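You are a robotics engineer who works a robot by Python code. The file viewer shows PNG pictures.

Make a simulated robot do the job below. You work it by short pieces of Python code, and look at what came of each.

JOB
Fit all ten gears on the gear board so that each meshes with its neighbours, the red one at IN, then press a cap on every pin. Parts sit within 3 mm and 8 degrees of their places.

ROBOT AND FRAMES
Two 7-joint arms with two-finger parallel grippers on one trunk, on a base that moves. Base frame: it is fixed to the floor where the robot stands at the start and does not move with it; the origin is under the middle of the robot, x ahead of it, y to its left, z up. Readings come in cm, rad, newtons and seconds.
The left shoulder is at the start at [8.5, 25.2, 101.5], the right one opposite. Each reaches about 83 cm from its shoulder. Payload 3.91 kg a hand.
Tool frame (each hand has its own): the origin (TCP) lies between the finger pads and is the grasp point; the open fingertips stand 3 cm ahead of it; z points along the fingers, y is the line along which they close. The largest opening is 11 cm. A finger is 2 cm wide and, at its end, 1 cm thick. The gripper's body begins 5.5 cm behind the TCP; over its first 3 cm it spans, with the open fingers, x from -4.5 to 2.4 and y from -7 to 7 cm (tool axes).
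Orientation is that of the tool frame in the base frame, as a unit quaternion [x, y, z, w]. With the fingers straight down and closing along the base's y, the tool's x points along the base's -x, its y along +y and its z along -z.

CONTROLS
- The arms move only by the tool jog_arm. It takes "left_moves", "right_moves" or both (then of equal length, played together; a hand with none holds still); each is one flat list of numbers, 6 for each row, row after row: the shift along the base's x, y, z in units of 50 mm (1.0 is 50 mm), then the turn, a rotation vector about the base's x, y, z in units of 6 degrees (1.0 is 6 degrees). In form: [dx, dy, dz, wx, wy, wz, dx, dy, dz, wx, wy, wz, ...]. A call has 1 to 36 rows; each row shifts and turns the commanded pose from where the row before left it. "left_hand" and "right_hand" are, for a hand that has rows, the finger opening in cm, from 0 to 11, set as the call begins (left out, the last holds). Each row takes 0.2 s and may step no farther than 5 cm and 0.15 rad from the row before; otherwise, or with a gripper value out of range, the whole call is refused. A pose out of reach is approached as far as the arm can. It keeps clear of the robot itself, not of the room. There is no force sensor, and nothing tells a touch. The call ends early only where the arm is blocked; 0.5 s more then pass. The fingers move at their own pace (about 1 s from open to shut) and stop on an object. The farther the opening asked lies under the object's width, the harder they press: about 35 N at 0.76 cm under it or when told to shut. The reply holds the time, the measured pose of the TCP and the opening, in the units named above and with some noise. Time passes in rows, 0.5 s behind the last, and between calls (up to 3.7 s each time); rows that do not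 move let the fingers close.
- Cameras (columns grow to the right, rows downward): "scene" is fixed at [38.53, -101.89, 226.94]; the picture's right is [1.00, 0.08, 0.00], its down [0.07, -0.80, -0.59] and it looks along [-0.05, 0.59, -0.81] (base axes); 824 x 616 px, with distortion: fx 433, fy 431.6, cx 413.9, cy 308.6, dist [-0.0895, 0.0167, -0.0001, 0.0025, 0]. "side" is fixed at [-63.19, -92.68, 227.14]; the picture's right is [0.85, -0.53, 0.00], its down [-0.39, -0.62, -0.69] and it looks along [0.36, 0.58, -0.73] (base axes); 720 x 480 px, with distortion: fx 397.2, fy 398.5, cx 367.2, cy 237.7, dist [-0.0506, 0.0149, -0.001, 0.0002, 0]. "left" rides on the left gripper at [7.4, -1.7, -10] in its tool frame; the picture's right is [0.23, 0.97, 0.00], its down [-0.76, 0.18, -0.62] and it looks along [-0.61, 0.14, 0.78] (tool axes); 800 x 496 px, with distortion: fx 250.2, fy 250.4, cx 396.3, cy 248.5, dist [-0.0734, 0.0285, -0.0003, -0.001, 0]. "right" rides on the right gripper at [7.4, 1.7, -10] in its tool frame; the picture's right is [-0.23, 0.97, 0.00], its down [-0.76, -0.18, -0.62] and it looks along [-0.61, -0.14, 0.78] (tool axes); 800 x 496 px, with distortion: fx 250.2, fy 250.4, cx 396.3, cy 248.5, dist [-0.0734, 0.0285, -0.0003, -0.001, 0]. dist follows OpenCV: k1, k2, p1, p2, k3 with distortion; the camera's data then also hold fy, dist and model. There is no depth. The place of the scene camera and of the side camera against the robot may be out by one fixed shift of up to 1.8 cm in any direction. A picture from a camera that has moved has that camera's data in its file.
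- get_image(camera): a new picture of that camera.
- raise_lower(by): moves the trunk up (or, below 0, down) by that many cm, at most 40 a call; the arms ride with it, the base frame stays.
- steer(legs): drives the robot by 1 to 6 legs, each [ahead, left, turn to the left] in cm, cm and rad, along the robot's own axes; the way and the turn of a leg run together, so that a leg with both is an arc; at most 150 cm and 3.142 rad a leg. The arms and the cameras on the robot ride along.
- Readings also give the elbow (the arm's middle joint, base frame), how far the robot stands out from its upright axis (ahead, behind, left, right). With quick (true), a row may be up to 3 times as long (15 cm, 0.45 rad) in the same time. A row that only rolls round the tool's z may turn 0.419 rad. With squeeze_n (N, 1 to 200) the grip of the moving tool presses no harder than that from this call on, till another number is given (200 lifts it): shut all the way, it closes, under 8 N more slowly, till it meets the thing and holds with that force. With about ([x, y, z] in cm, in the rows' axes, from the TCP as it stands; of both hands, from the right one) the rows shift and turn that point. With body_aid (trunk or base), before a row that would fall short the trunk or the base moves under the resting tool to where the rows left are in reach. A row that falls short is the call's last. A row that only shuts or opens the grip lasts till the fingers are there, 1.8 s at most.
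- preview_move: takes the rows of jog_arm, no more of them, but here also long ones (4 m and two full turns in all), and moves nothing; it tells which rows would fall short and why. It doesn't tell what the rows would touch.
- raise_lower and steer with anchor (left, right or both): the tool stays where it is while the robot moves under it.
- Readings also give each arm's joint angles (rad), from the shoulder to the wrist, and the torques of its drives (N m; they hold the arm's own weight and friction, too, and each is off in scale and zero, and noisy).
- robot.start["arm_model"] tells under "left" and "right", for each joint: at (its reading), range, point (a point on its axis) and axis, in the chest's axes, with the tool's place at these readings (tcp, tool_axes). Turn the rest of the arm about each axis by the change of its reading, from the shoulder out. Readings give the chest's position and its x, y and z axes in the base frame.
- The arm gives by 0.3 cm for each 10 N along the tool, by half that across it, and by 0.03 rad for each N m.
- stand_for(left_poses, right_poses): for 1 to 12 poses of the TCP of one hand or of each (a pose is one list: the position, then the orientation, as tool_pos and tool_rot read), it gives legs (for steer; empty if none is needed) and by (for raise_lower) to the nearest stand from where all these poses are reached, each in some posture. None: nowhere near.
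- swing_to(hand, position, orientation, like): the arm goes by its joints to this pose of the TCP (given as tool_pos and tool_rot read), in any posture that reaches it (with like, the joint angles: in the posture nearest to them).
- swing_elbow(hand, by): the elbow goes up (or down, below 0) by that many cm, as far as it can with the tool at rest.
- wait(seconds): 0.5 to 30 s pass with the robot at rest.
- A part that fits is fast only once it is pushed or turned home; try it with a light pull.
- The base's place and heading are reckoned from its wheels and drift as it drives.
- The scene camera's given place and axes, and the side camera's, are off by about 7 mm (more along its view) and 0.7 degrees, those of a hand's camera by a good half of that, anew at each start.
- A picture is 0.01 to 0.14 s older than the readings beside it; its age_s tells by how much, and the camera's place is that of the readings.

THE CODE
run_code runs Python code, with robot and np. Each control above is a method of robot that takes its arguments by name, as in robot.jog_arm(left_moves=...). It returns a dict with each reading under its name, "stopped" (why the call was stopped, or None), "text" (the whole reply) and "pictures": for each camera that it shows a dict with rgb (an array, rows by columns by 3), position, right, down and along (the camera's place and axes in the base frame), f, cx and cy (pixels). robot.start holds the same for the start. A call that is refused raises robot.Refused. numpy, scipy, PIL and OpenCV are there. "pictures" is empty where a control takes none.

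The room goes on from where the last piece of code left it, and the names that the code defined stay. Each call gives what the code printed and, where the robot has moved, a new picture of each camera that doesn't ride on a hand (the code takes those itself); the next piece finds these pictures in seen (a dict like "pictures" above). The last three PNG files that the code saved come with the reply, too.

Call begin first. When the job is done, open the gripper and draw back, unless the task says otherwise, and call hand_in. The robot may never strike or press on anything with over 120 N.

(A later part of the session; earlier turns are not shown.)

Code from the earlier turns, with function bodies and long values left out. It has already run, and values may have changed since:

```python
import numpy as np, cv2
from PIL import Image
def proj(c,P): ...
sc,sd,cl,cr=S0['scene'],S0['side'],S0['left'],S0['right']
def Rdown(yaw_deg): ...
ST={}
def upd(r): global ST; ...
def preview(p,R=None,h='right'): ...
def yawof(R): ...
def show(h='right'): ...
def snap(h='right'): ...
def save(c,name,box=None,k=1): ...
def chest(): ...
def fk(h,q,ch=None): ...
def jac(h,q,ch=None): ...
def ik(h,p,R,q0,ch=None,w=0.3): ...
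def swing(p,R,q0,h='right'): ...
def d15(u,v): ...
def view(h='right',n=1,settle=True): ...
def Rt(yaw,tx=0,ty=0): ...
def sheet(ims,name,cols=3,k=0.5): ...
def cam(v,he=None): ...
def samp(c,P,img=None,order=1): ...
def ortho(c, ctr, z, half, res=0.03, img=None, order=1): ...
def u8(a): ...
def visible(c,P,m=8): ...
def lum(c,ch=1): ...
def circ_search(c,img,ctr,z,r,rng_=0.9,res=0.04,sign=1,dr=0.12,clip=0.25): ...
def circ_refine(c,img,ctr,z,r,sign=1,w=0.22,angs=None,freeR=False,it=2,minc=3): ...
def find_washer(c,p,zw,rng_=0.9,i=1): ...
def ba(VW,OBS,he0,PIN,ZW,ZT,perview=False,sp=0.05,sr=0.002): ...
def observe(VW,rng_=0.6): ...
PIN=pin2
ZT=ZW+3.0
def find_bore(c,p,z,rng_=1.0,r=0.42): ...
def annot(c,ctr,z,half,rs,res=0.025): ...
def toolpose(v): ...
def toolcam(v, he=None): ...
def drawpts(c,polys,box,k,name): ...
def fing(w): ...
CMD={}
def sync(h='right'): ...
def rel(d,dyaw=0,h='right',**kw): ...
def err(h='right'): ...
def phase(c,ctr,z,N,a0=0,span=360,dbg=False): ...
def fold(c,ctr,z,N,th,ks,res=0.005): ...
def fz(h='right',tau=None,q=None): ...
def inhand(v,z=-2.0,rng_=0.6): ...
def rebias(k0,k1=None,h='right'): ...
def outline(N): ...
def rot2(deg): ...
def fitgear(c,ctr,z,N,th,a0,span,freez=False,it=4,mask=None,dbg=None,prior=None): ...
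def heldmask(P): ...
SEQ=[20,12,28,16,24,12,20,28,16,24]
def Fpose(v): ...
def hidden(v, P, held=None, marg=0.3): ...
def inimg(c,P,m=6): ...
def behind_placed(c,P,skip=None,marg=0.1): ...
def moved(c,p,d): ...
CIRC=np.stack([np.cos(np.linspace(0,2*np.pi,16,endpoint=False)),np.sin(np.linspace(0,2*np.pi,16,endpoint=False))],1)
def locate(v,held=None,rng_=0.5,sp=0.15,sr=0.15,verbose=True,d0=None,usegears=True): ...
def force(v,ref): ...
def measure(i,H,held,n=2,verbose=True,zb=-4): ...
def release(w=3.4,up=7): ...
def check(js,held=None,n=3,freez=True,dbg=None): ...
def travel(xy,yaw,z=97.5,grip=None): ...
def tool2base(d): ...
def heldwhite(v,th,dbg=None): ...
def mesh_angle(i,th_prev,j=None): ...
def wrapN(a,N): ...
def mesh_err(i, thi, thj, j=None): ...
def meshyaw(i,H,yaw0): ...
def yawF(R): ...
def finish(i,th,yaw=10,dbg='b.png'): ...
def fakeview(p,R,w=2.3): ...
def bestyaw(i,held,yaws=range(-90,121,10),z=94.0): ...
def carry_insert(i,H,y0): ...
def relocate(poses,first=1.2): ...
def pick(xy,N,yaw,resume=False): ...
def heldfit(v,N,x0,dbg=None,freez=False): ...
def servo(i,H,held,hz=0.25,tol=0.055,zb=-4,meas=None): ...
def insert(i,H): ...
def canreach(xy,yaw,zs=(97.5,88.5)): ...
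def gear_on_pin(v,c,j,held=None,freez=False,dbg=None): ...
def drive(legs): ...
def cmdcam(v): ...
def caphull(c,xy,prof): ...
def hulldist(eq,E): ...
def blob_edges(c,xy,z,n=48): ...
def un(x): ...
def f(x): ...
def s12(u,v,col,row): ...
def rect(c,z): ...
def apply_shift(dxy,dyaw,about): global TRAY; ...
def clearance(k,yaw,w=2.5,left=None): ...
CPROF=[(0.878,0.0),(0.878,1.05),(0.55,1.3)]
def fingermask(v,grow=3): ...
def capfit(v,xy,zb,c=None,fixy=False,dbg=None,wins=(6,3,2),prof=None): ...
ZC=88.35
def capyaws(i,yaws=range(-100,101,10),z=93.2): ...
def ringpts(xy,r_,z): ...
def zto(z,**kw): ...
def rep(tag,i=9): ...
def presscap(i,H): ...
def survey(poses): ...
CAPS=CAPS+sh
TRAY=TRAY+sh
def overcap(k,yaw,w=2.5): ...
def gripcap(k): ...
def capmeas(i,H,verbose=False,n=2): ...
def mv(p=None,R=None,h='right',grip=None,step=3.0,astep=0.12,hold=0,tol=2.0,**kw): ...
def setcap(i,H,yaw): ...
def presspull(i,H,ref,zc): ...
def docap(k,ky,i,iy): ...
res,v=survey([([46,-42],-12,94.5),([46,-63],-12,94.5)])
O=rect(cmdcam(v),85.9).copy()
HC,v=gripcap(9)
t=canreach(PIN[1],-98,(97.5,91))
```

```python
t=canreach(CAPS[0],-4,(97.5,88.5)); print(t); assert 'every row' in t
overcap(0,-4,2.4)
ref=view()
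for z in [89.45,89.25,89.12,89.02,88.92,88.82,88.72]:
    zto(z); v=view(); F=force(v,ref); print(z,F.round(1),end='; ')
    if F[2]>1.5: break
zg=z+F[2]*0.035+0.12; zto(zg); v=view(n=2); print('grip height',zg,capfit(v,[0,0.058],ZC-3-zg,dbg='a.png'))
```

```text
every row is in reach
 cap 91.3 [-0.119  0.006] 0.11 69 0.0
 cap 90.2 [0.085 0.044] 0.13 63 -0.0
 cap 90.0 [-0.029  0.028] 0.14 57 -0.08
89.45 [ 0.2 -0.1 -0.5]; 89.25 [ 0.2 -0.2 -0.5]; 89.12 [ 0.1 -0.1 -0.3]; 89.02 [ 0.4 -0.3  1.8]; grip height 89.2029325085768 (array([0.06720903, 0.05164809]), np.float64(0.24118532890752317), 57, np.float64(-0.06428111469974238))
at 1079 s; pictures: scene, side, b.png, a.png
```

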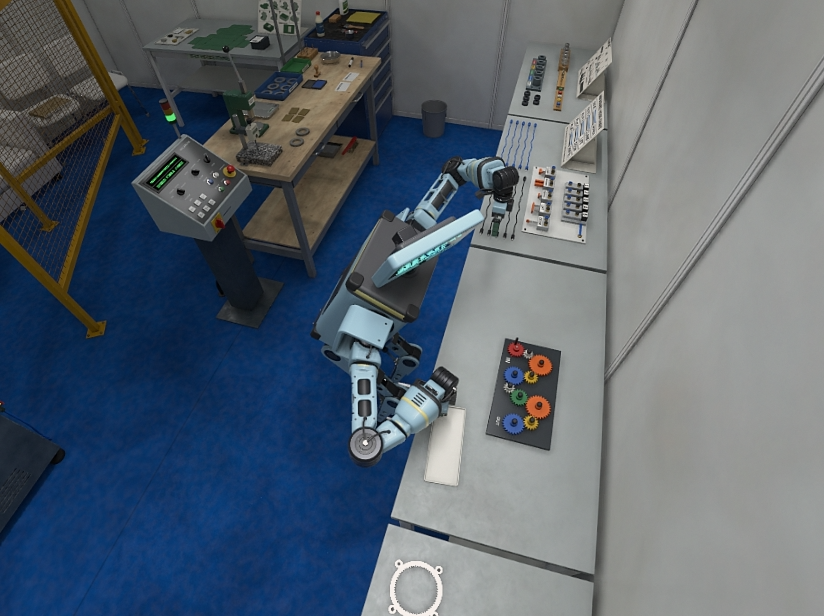

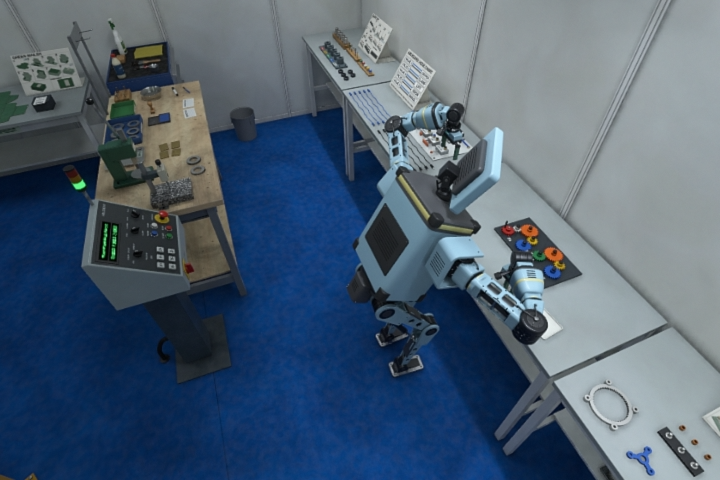

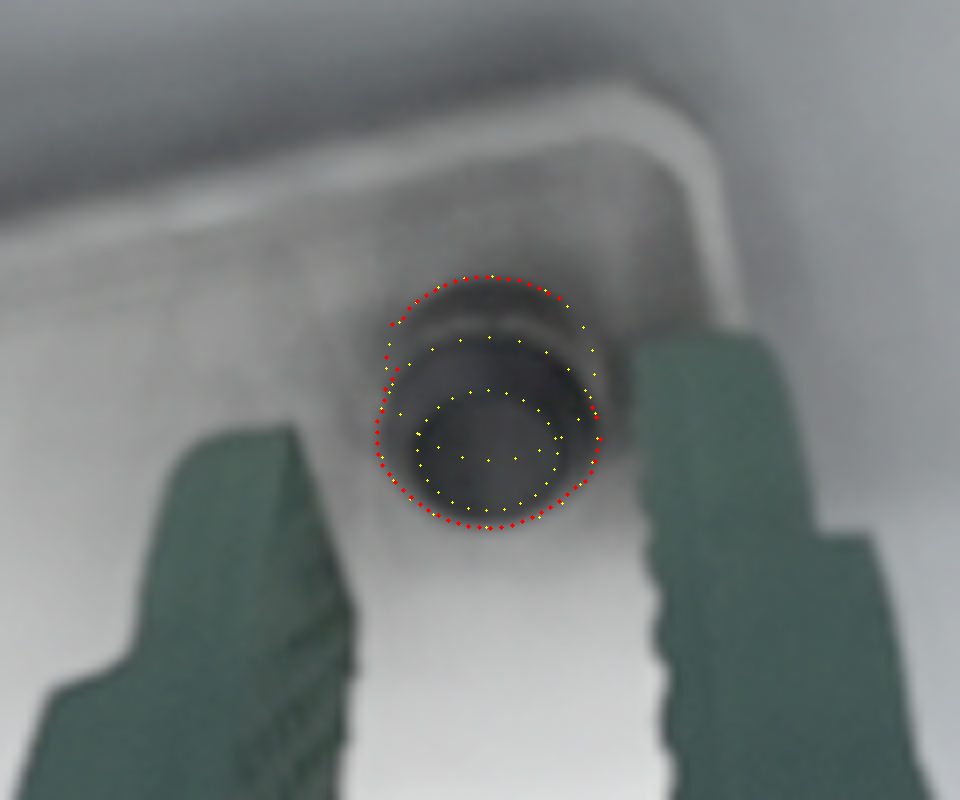

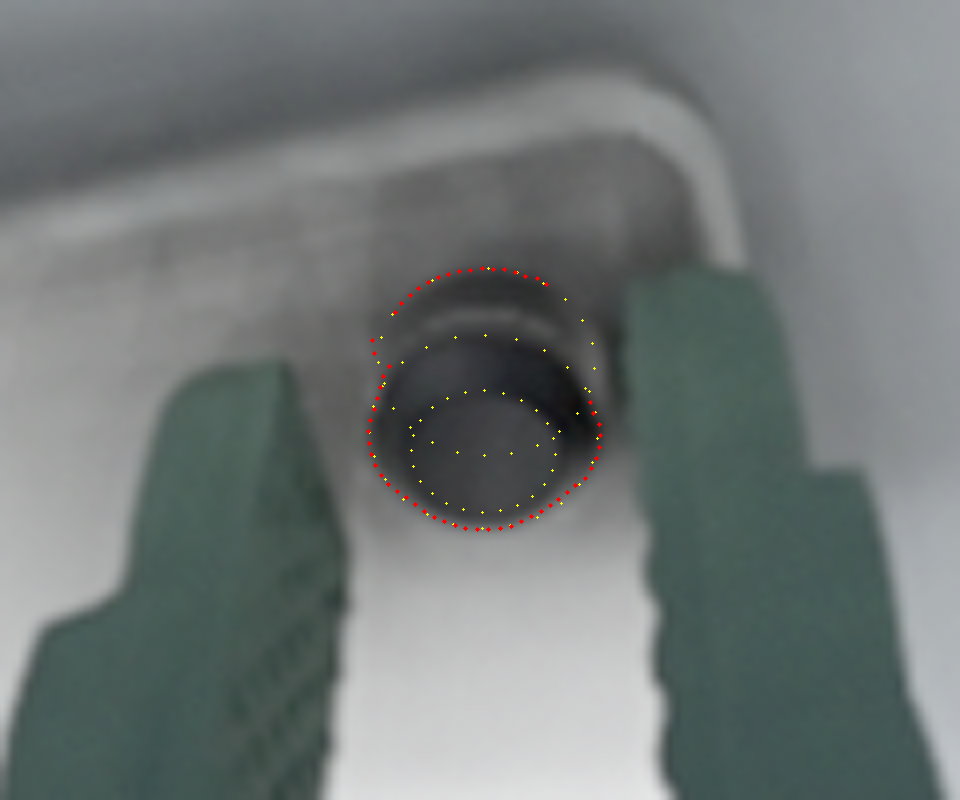

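```python
zto(89.13); mv(grip=0,hold=7,squeeze_n=12); print(ST['right_grip_width'])
v=view(n=2); print(capfit(v,[0,0.058],ZC-3-89.13,fixy=True))
assert 1.55<v['w']<1.9
zto(89.3); v=view(n=2); print(v['w'],capfit(v,[0,0.058],ZC-3-89.13,fixy=True))
rel([2.2,-3.0,0],step=0.4); v=view(n=2); print(v['w'],capfit(v,[0,0.058],ZC-3-89.13,fixy=True,dbg='a.png'))
```

```text
1.74
(array([0.01764415, 0.058     ]), np.float64(0.2207668073525212), 32, np.float64(-0.2961159706308195))
1.74 (array([0.02184899, 0.058     ]), np.float64(0.2266271807787007), 33, np.float64(-0.22803877542357898))
1.74 (array([0.03194116, 0.058     ]), np.float64(0.11855379980768038), 33, np.float64(-0.1531647766461312))
at 1086 s; pictures: scene, side, a.png
```

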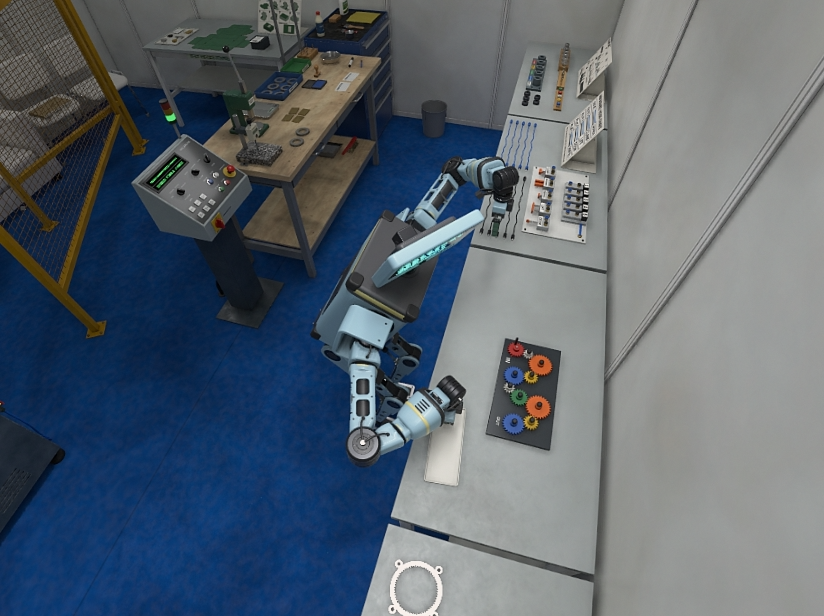

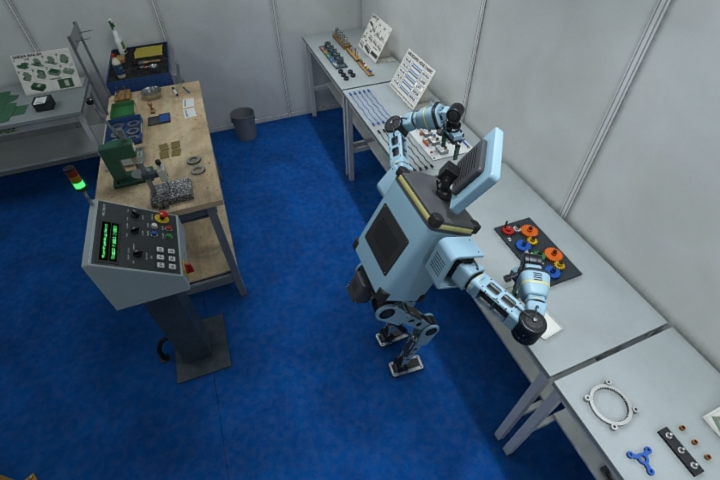

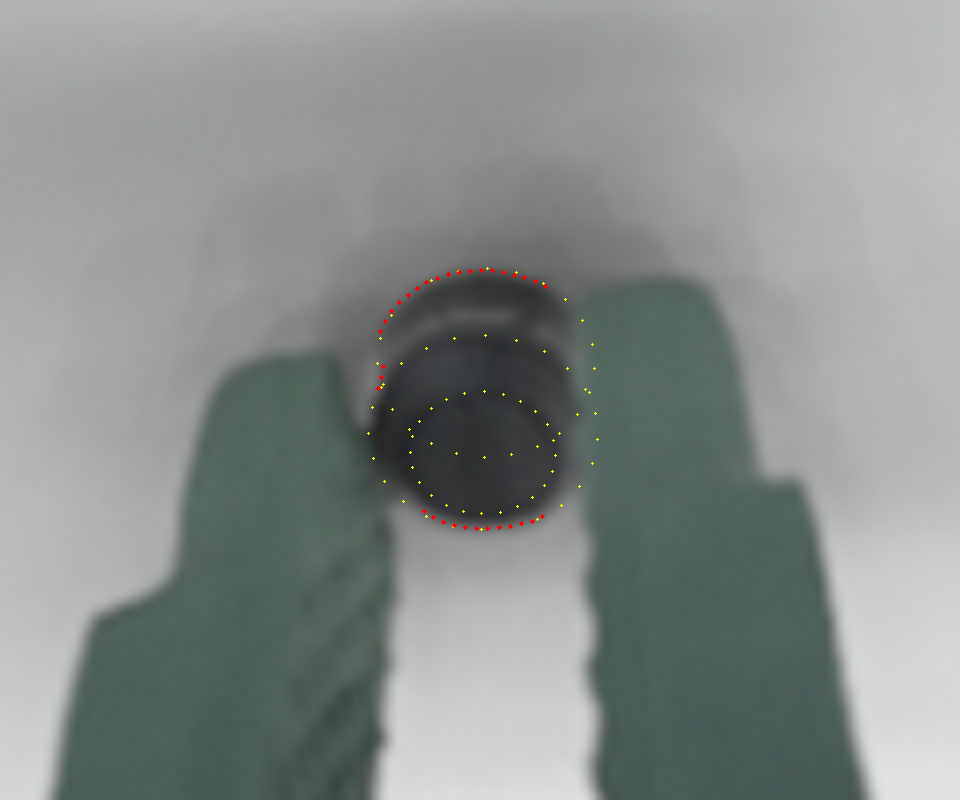

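```python
zto(89.08); mv(grip=2.5,hold=5); CAPS[0]=CMD['right'][0][:2]+tool2base([0.03,0.058,0])[:2]; zto(91.3); mv(grip=2.5,hold=1,squeeze_n=200)
print(clearance(0,-4))
overcap(0,-4); HC,v=gripcap(0)
zto(97.5); t=canreach(PIN[0],99,(97.5,91)); print(t); assert 'every row' in t
setcap(0,HC,99)
```

```text
1.9199348163217191
 cap 91.3 [0.006 0.028] 0.13 70 -0.02
 cap 90.2 [ 0.014 -0.   ] 0.11 69 0.01
  z 89.45 [ 0.2 -0.  -0.4];  z 89.05 [ 0.1 -0.2 -0.5];  z 88.75 [ 0.2 -0.2 -0.3];  z 88.5 [-0.  -0.4  0.1];  z 88.38 [-0.1 -0.4  2.6];
 before [-0.069  0.045] [-0.026  0.028] zb -3.27
 held [-0.019  0.058] 0.06 27 -0.07 w 1.68
every row is in reach
 loc g0:0.28 g2:0.38 g4:0.27 | d [ 0.125 -0.057 -0.018] [-0.01  0.    0.07]
 e 3 [-0.031  0.043  1.09 ] tilt [0.01 0.14]
 e 3 [-0.029 -0.005  0.819] tilt [-0.03  0.23]
 e 3 [-0.02  -0.108  0.529] tilt [-0.03  0.2 ]
 e 3 [-0.027 -0.058  0.267] tilt [-0.06  0.1 ]
 e 3 [ 0.037 -0.077  1.037] tilt [-0.01  0.17]
 e 3 [ 0.022 -0.009  0.776] tilt [0.01 0.08]
 e 3 [ 0.023 -0.012  0.536] tilt [-0.   0.1]
 e 3 [-0.07  -0.023  0.228] tilt [-0.    0.04]
 e 3 [-0.022  0.019  1.108] tilt [0.07 0.08]
 e 3 [-0.024  0.018  0.798] tilt [-0.06  0.15]
 e 3 [-0.018  0.02   0.55 ] tilt [0.03 0.15]
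 e 3 [-0.012  0.032  0.201] tilt [-0.03  0.14]
  -0.10 3 [-0.013 -0.046 -0.062] [-0.  -0.2 -0. ]
  -0.30 3 [-0.007 -0.036 -0.25 ] [ 0.  -0.1  0.2]
  -0.55 3 [-0.011 -0.022 -0.487] [0.  0.2 0.5]
  -0.75 3 [-0.003 -0.012 -0.707] [ 0.1 -0.1  0.1]
  -0.90 3 [-0.007 -0.008 -0.82 ] [ 0.  -0.2  1.1]
  -1.02 3 [-0.008  0.005 -0.844] [ 0.1 -0.3  4.6]
   press 1.0 3 [-0.006  0.015 -0.845] [-0.4 -0.2 18.5]
   rest 3 [ 0.009  0.023 -0.791] [0.1 1.9 3.2]
   pull 0.02 3 [ 0.008  0.023 -0.79 ] [0.2 2.2 1.2]
   pull 0.10 3 [ 0.008  0.022 -0.791] [ 0.3  2.3 -0.7]
   pull 0.18 3 [ 0.007  0.023 -0.79 ] [ 0.1  2.2 -2.5]
FAST
   last press 3 [ 0.005  0.021 -0.793] [-0.8  0.8 21.9]
   before release 3 [ 0.001  0.021 -0.788] [0.  2.4 3.6]
at 1146 s; pictures: scene, side, b.png, a.png
```

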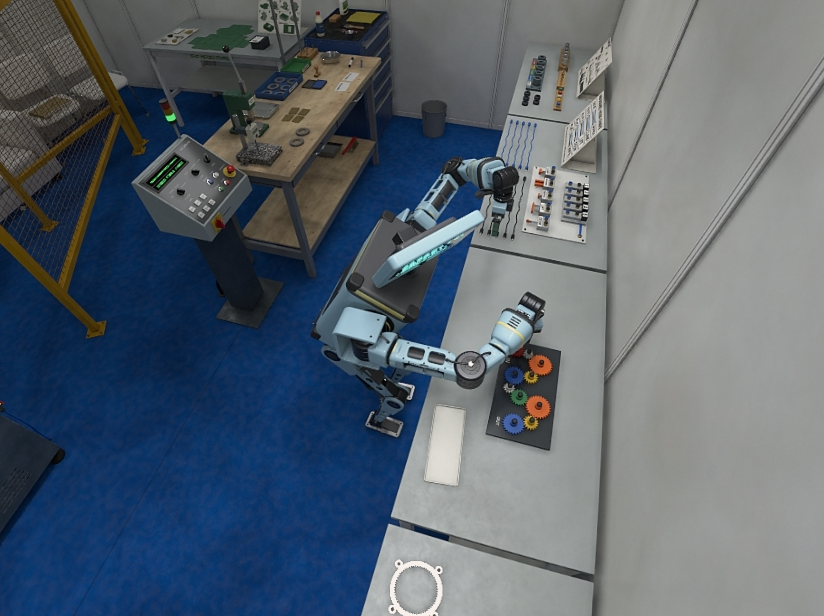

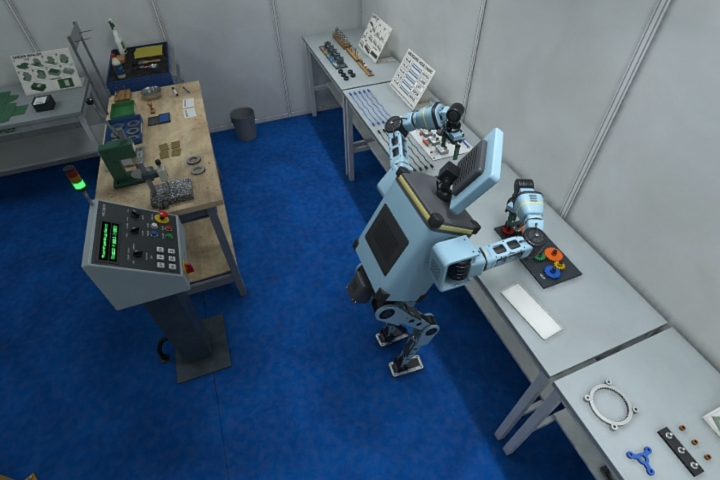

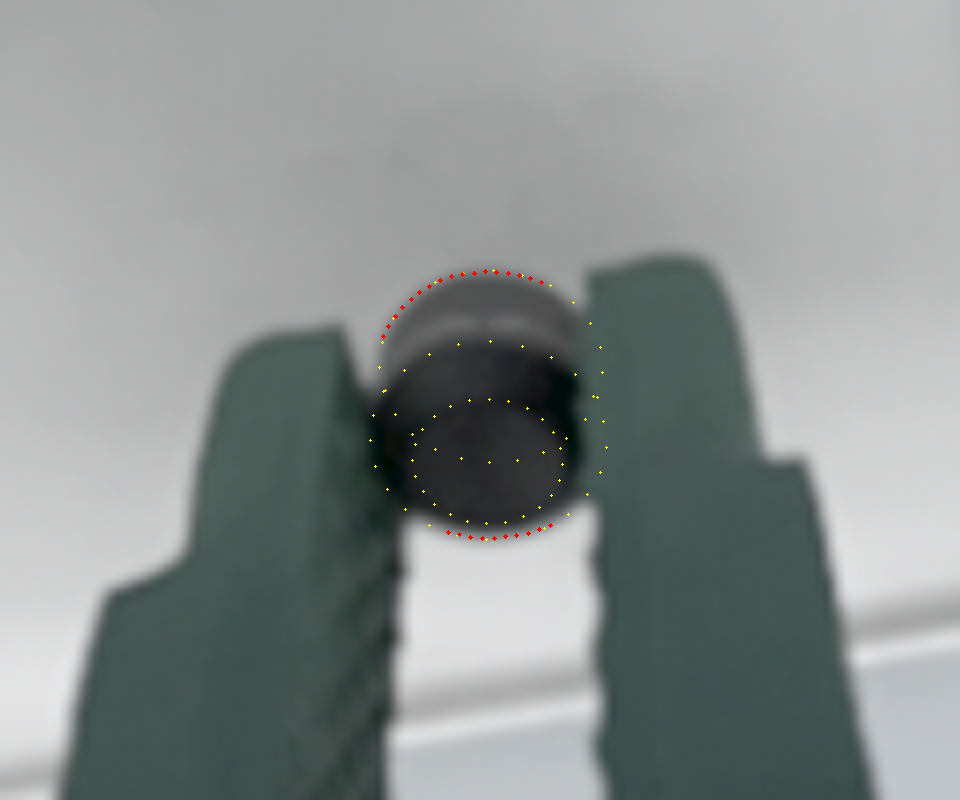

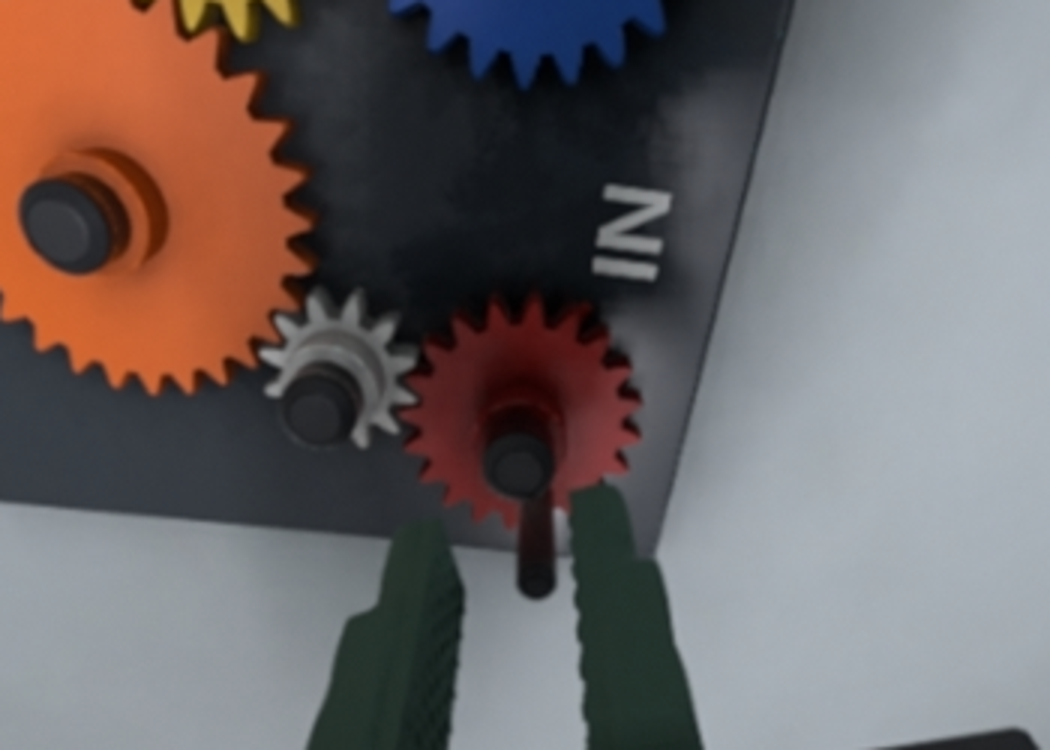

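```python
zto(99); TH={}; DX={}; FV=[]
for xy,yaw in [([72,-18],10),([75,-24],10),([73,-31],0),([75,-38],0),([74,-44],0)]:
    travel(xy,yaw,100); v=view(n=3); c,p,R,d,k=locate(v,None); FV.append((v,c))
    for j in range(10):
        if np.linalg.norm(PIN[j]-c['position'][:2])>12: continue
        g=gear_on_pin(v,c,j)
        if g and g[4]>110 and g[1]<0.025: TH.setdefault(j,[]).append(g[0][3]); DX.setdefault(j,[]).append(g[0][:2]-PIN[j])
th={j:TH[j][0]+np.mean(wrapN(np.array(TH[j])-TH[j][0],SEQ[j])) for j in TH}
for j in range(10):
    print(j,SEQ[j],'off mm',(np.mean(DX[j],0)*10).round(2) if j in DX else None,'mesh err mm %.2f'%mesh_err(j,th[j],th[j-1]) if j in th and j-1 in th else '')
T=[]
for j in range(10):
    best=min([(abs(np.linalg.norm(PIN[j]-c['position'][:2])-11),n) for n,(v,c) in enumerate(FV) if inimg(c,np.r_[PIN[j],ZT],35)[0] and not hidden(v,np.c_[PIN[j]+1.3*CIRC,np.full(16,ZT)]).any()])[1]
    v,c=FV[best]; u=(proj(c,np.r_[PIN[j],ZT-0.4])[0].astype(int)-28).clip(0)
    im=cv2.resize(u8(255*(c['rgb'][u[1]:u[1]+56,u[0]:u[0]+56]/255.)**0.7),None,fx=5,fy=5,interpolation=cv2.INTER_CUBIC)
    for p_ in (caphull(c,PIN[j],[(r_,z+ZT-0.77) for r_,z in CPROF])[1][::2]-u+.5)*5-.5: cv2.circle(im,(int(p_[0]),int(p_[1])),1,(255,255,255),-1)
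    T.append(im)
sheet(T,'a.png',5,1)
travel([70,-31],-12,106); mv(grip=11,hold=4); v=view(n=3); save(v,'b.png',(150,0,650,300),2.6)
```

```text
loc g1:0.10 | d [-0.095  0.009 -0.039] [0.   0.02 0.  ]
 loc g0:0.21 g2:0.22 g3:0.31 g4:0.22 g5:0.27 g6:0.18 | d [ 0.081 -0.237 -0.139] [-0.04 -0.01  0.01]
 loc g3:0.19 g4:0.21 g5:0.03 g6:0.10 | d [ 0.003 -0.145  0.009] [-0.03 -0.    0.02]
 loc g3:0.16 g6:0.04 g7:0.27 g8:0.31 g9:0.29 | d [ 0.063 -0.091  0.031] [-0.03 -0.    0.08]
 loc g6:0.12 g7:0.23 g8:0.28 g9:0.13 | d [ 0.092 -0.098 -0.03 ] [-0.02 -0.02  0.01]
0 20 off mm [-0.01 -0.43] 
1 12 off mm [0.17 0.31] mesh err mm 2.32
2 28 off mm [ 0.23 -0.02] mesh err mm -4.21
3 16 off mm [ 0.1 -0.1] mesh err mm 0.29
4 24 off mm [-0.24 -0.42] mesh err mm 1.60
5 12 off mm [-0.08  0.02] mesh err mm 1.40
6 20 off mm [0.06 0.04] mesh err mm -0.17
7 28 off mm [-0.22  0.07] mesh err mm 0.10
8 16 off mm [ 0.11 -0.25] mesh err mm 0.21
9 24 off mm [-0.06  0.15] mesh err mm 0.09
at 1162 s; pictures: scene, side, a.png, b.png
```

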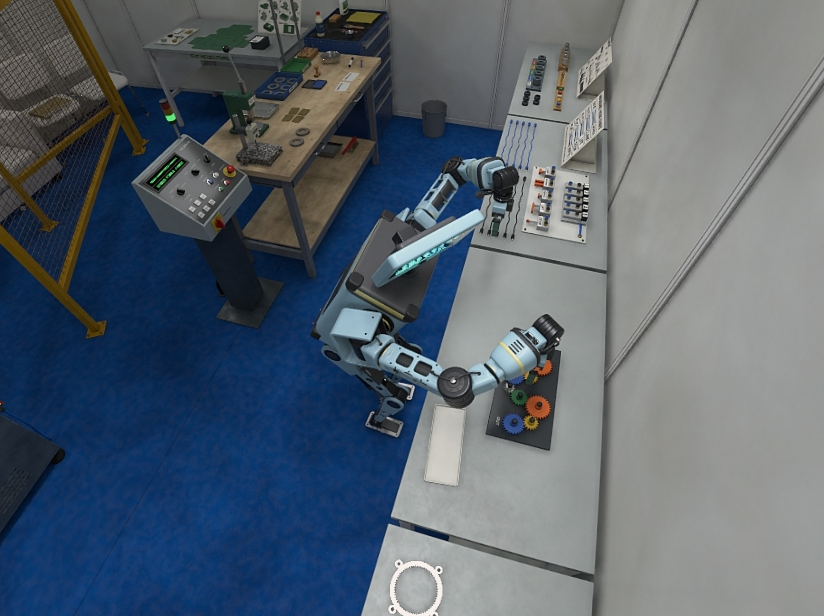

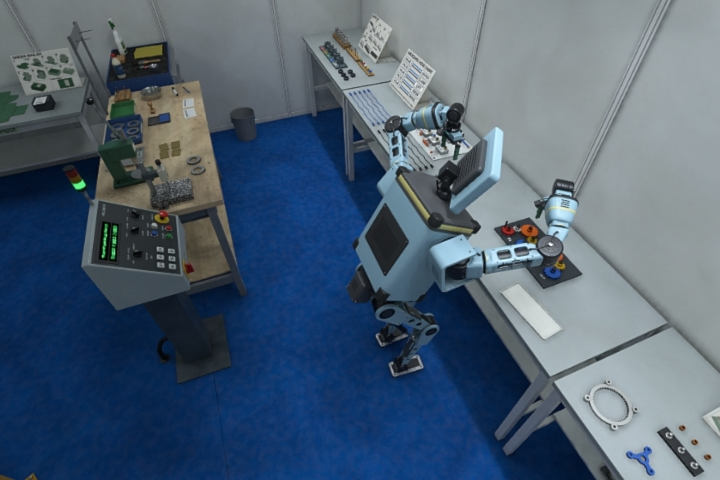

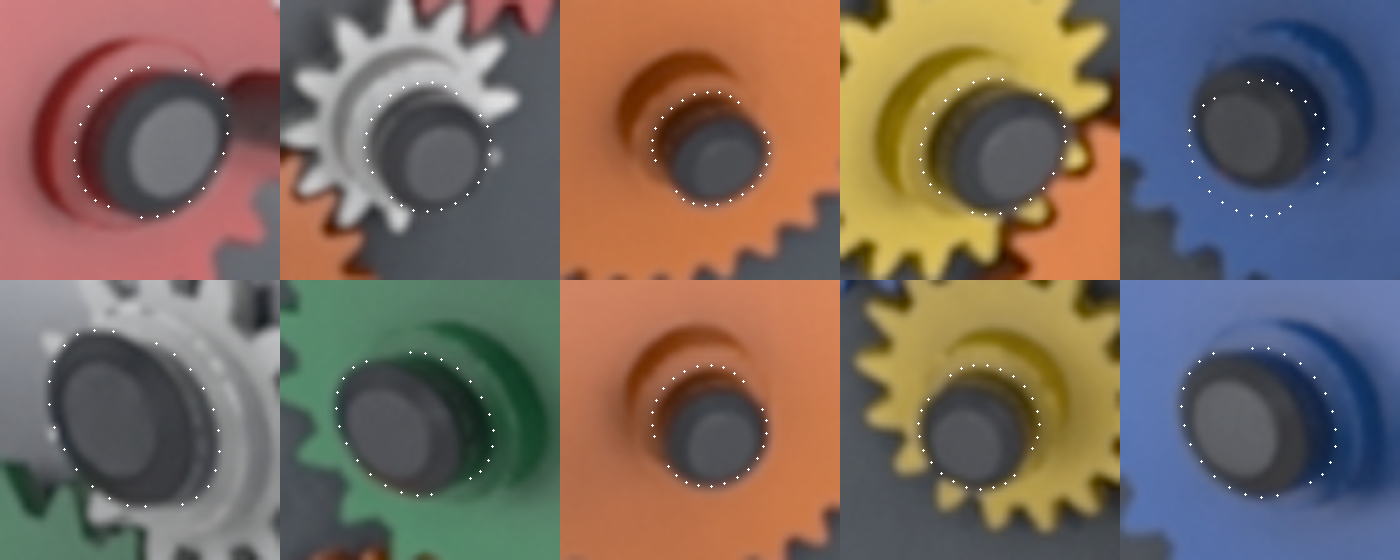

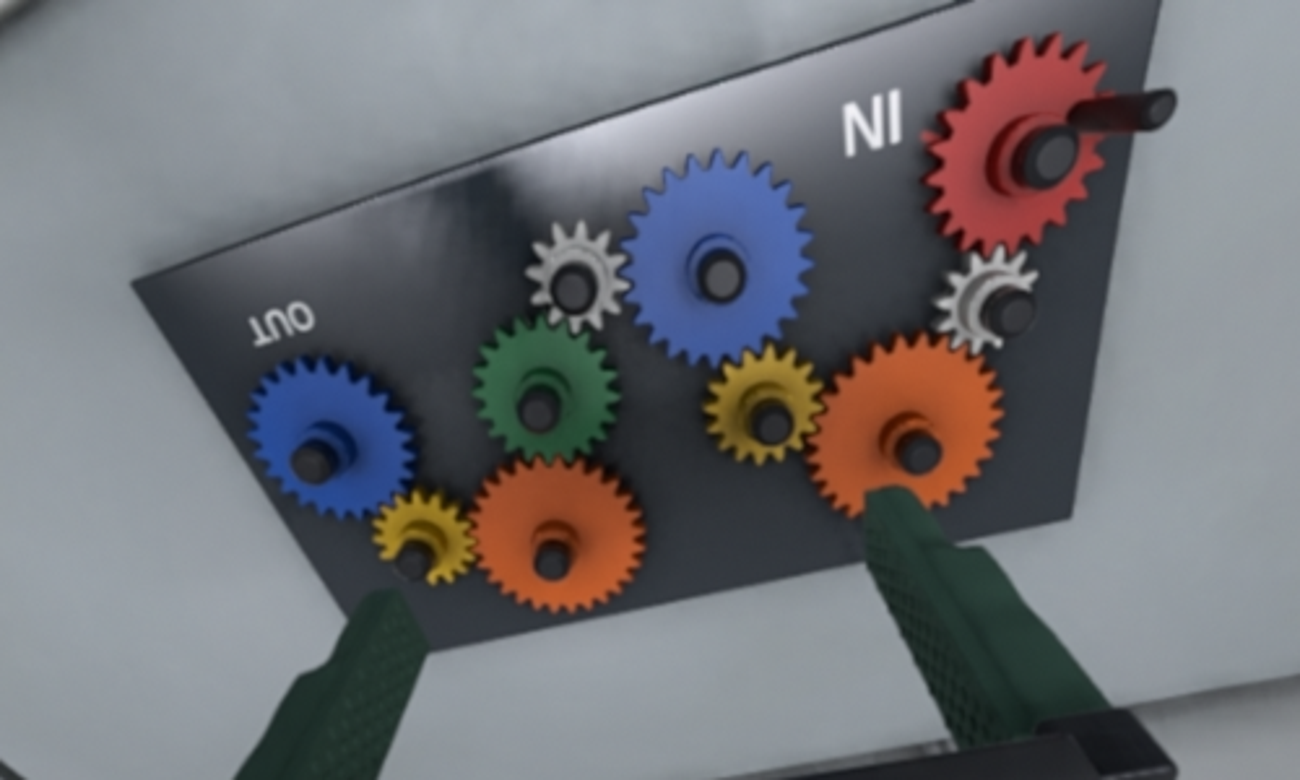

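```python
vb,cb=FV[0]; TH={}; DX={}; FV2=[]
for xy,yaw in [([73,-19],0),([76,-21],-10),([72,-24],20),([71,-29],-12),([74,-32],0)]:
    mv([xy[0],xy[1],100],Rdown(yaw)); upd(robot.wait(seconds=1)); v=view(n=3); c,p,R,d,k=locate(v,None); 
    if k<3: continue
    FV2.append((v,c))
    for j in range(7):
        if np.linalg.norm(PIN[j]-c['position'][:2])>12: continue
        g=gear_on_pin(v,c,j)
        if g and g[4]>110 and g[1]<0.025: TH.setdefault(j,[]).append(round(g[0][3],2)); DX.setdefault(j,[]).append(g[0][:2]-PIN[j])
th={j:TH[j][0]+np.mean(wrapN(np.array(TH[j])-TH[j][0],SEQ[j])) for j in TH}
for j in sorted(TH): print(j,SEQ[j],np.array(TH[j]),'off mm',(np.mean(DX[j],0)*10).round(2),'mesh err mm %.2f'%mesh_err(j,th[j],th[j-1]) if j-1 in th else '')
T=[]
for j in range(5):
    best=min([(abs(np.linalg.norm(PIN[j]-c['position'][:2])-11),n) for n,(v,c) in enumerate(FV2) if inimg(c,np.r_[PIN[j],ZT],35)[0] and not hidden(v,np.c_[PIN[j]+1.3*CIRC,np.full(16,ZT)]).any()])[1]
    v,c=FV2[best]; u=(proj(c,np.r_[PIN[j],ZT-0.4])[0].astype(int)-28).clip(0)
    im=cv2.resize(u8(255*(c['rgb'][u[1]:u[1]+56,u[0]:u[0]+56]/255.)**0.7),None,fx=5,fy=5,interpolation=cv2.INTER_CUBIC)
    for p_ in (caphull(c,PIN[j],[(r_,z+ZT-0.77) for r_,z in CPROF])[1][::2]-u+.5)*5-.5: cv2.circle(im,(int(p_[0]),int(p_[1])),1,(255,255,255),-1)
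    T.append(im)
sheet(T,'a.png',5,1); save(FV2[0][0],'b.png',(150,0,600,280),2.8)
```

```text
loc g0:0.20 g1:0.19 g3:0.24 g4:0.24 | d [ 0.113 -0.085 -0.036] [-0.02 -0.01  0.05]
 loc g0:0.30 g1:0.17 g2:0.24 g3:0.22 g4:0.32 | d [ 0.069 -0.184 -0.115] [-0.04 -0.    0.05]
 loc g0:0.21 g3:0.23 g4:0.16 g5:0.30 g6:0.11 | d [ 0.247 -0.058 -0.032] [-0.01 -0.04 -0.01]
 loc g0:0.21 g3:0.26 g4:0.22 g5:0.25 g6:0.15 | d [ 0.014 -0.063 -0.133] [-0.01 -0.   -0.04]
 loc g3:0.28 g4:0.33 g5:0.30 g6:0.22 g7:0.27 | d [ 0.125  0.069 -0.09 ] [-0.   -0.04  0.03]
0 20 [7.1  6.98 7.08 7.18] off mm [-0.13  0.06] 
1 12 [6.81 6.9 ] off mm [ 0.11 -0.1 ] mesh err mm -0.14
2 28 [2.84] off mm [ 0.19 -0.15] mesh err mm 0.44
3 16 [-1.91 -1.81 -1.8  -1.76] off mm [ 0.17 -0.13] mesh err mm 0.25
4 24 [7.23 7.17 7.33 7.32 7.27] off mm [0.02 0.17] mesh err mm 0.05
5 12 [-2.7  -2.59 -2.06] off mm [-0.18 -0.06] mesh err mm -0.11
6 20 [8.7  8.77 8.85] off mm [0.12 0.  ] mesh err mm -0.13
at 1176 s; pictures: scene, side, a.png, b.png
```

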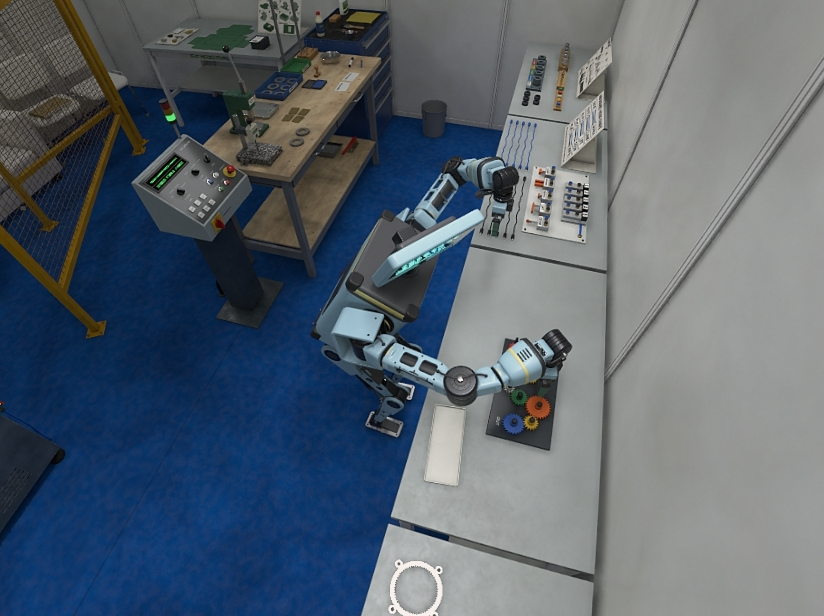

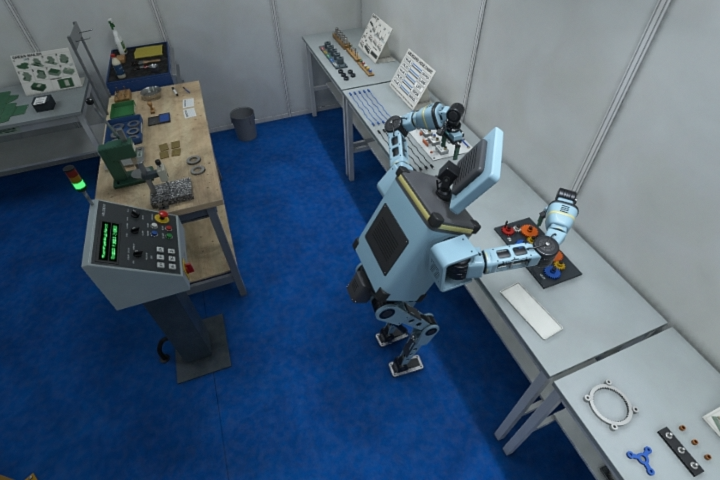

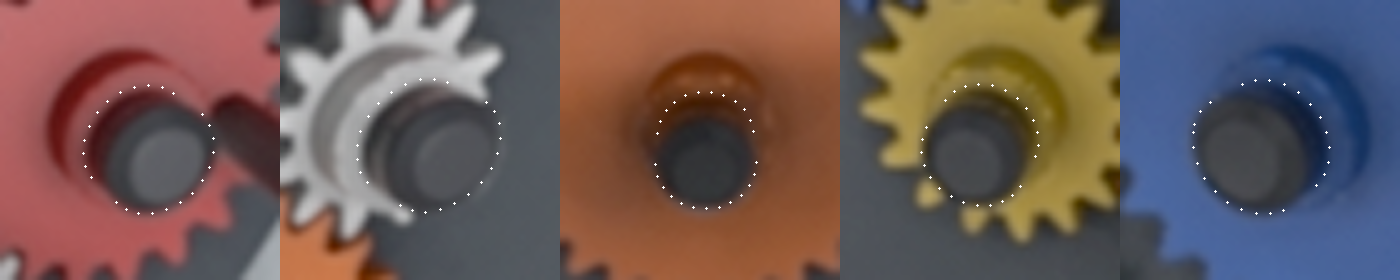

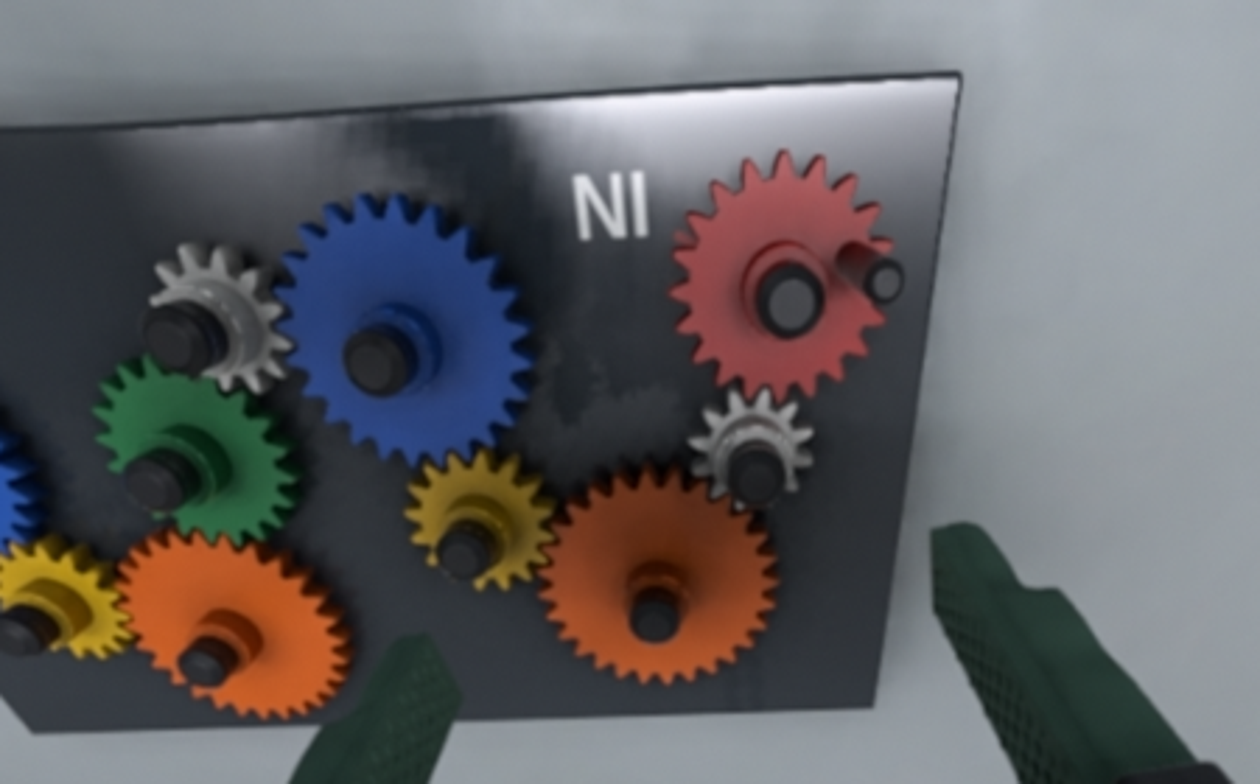

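```python
zto(106); t=preview([50,-52,108],Rdown(-12)); print(t)
if 'every row' in t: mv([50,-52,108],Rdown(-12),grip=11)
upd(robot.wait(seconds=2)); show(); show('left')
im=robot.get_image(camera='scene')['pictures']['scene']['rgb']
Image.fromarray(np.hstack([sc['rgb'][290:560,400:620],im[290:560,400:620]])).resize((1320,810),Image.LANCZOS).save('a.png')
```

```text
every row is in reach
right [ 49.96 -51.84 107.93] yaw -12.06 tilt [-0.01 -0.11] w 10.95 q [2.274, 1.223, -1.353, 1.901, 1.782, -1.937, 0.735]
left [ 58.18  24.52 116.3 ] yaw -11.25 tilt [ 0.17 -0.59] w 11.0 q [2.92, 1.251, -1.794, 1.983, 2.073, -1.984, 0.812]
at 1184 s; pictures: scene, side, a.png
```

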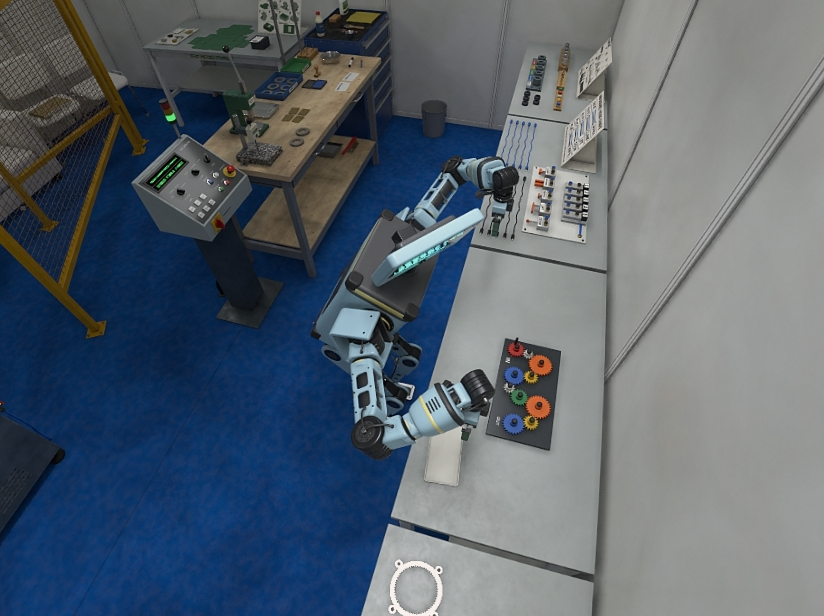

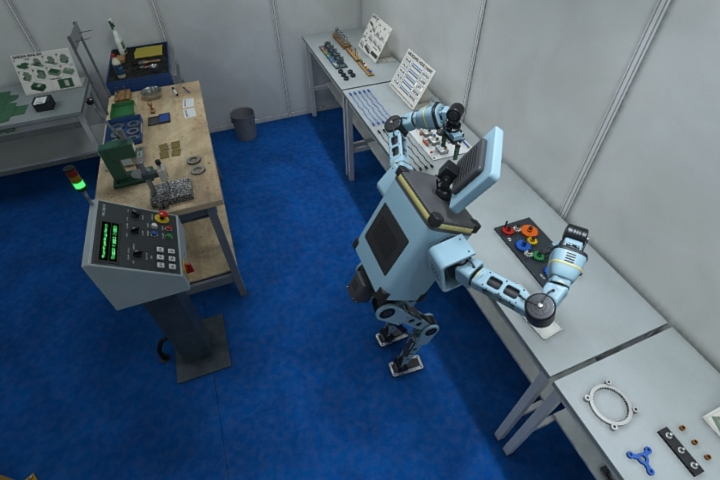

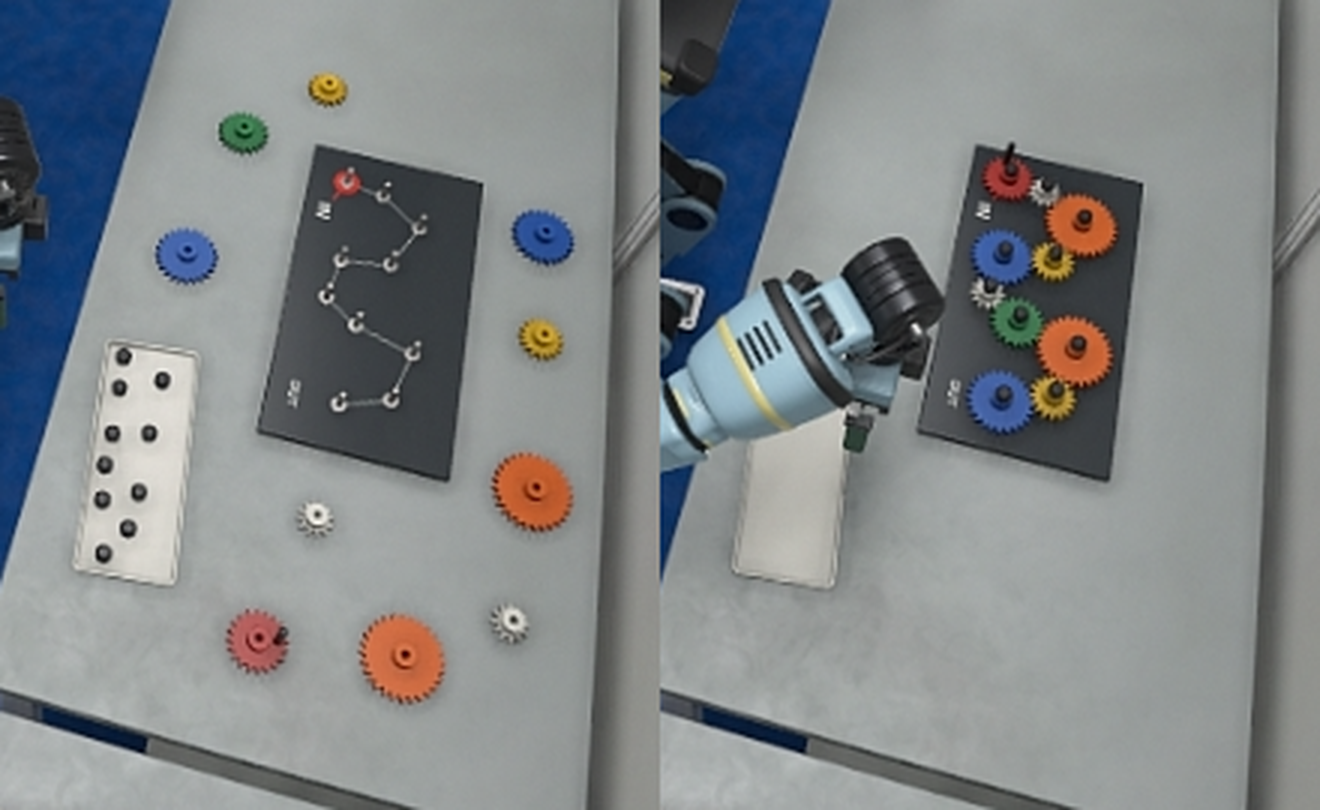

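Request:
hand_in()

```text
Handed in.
```

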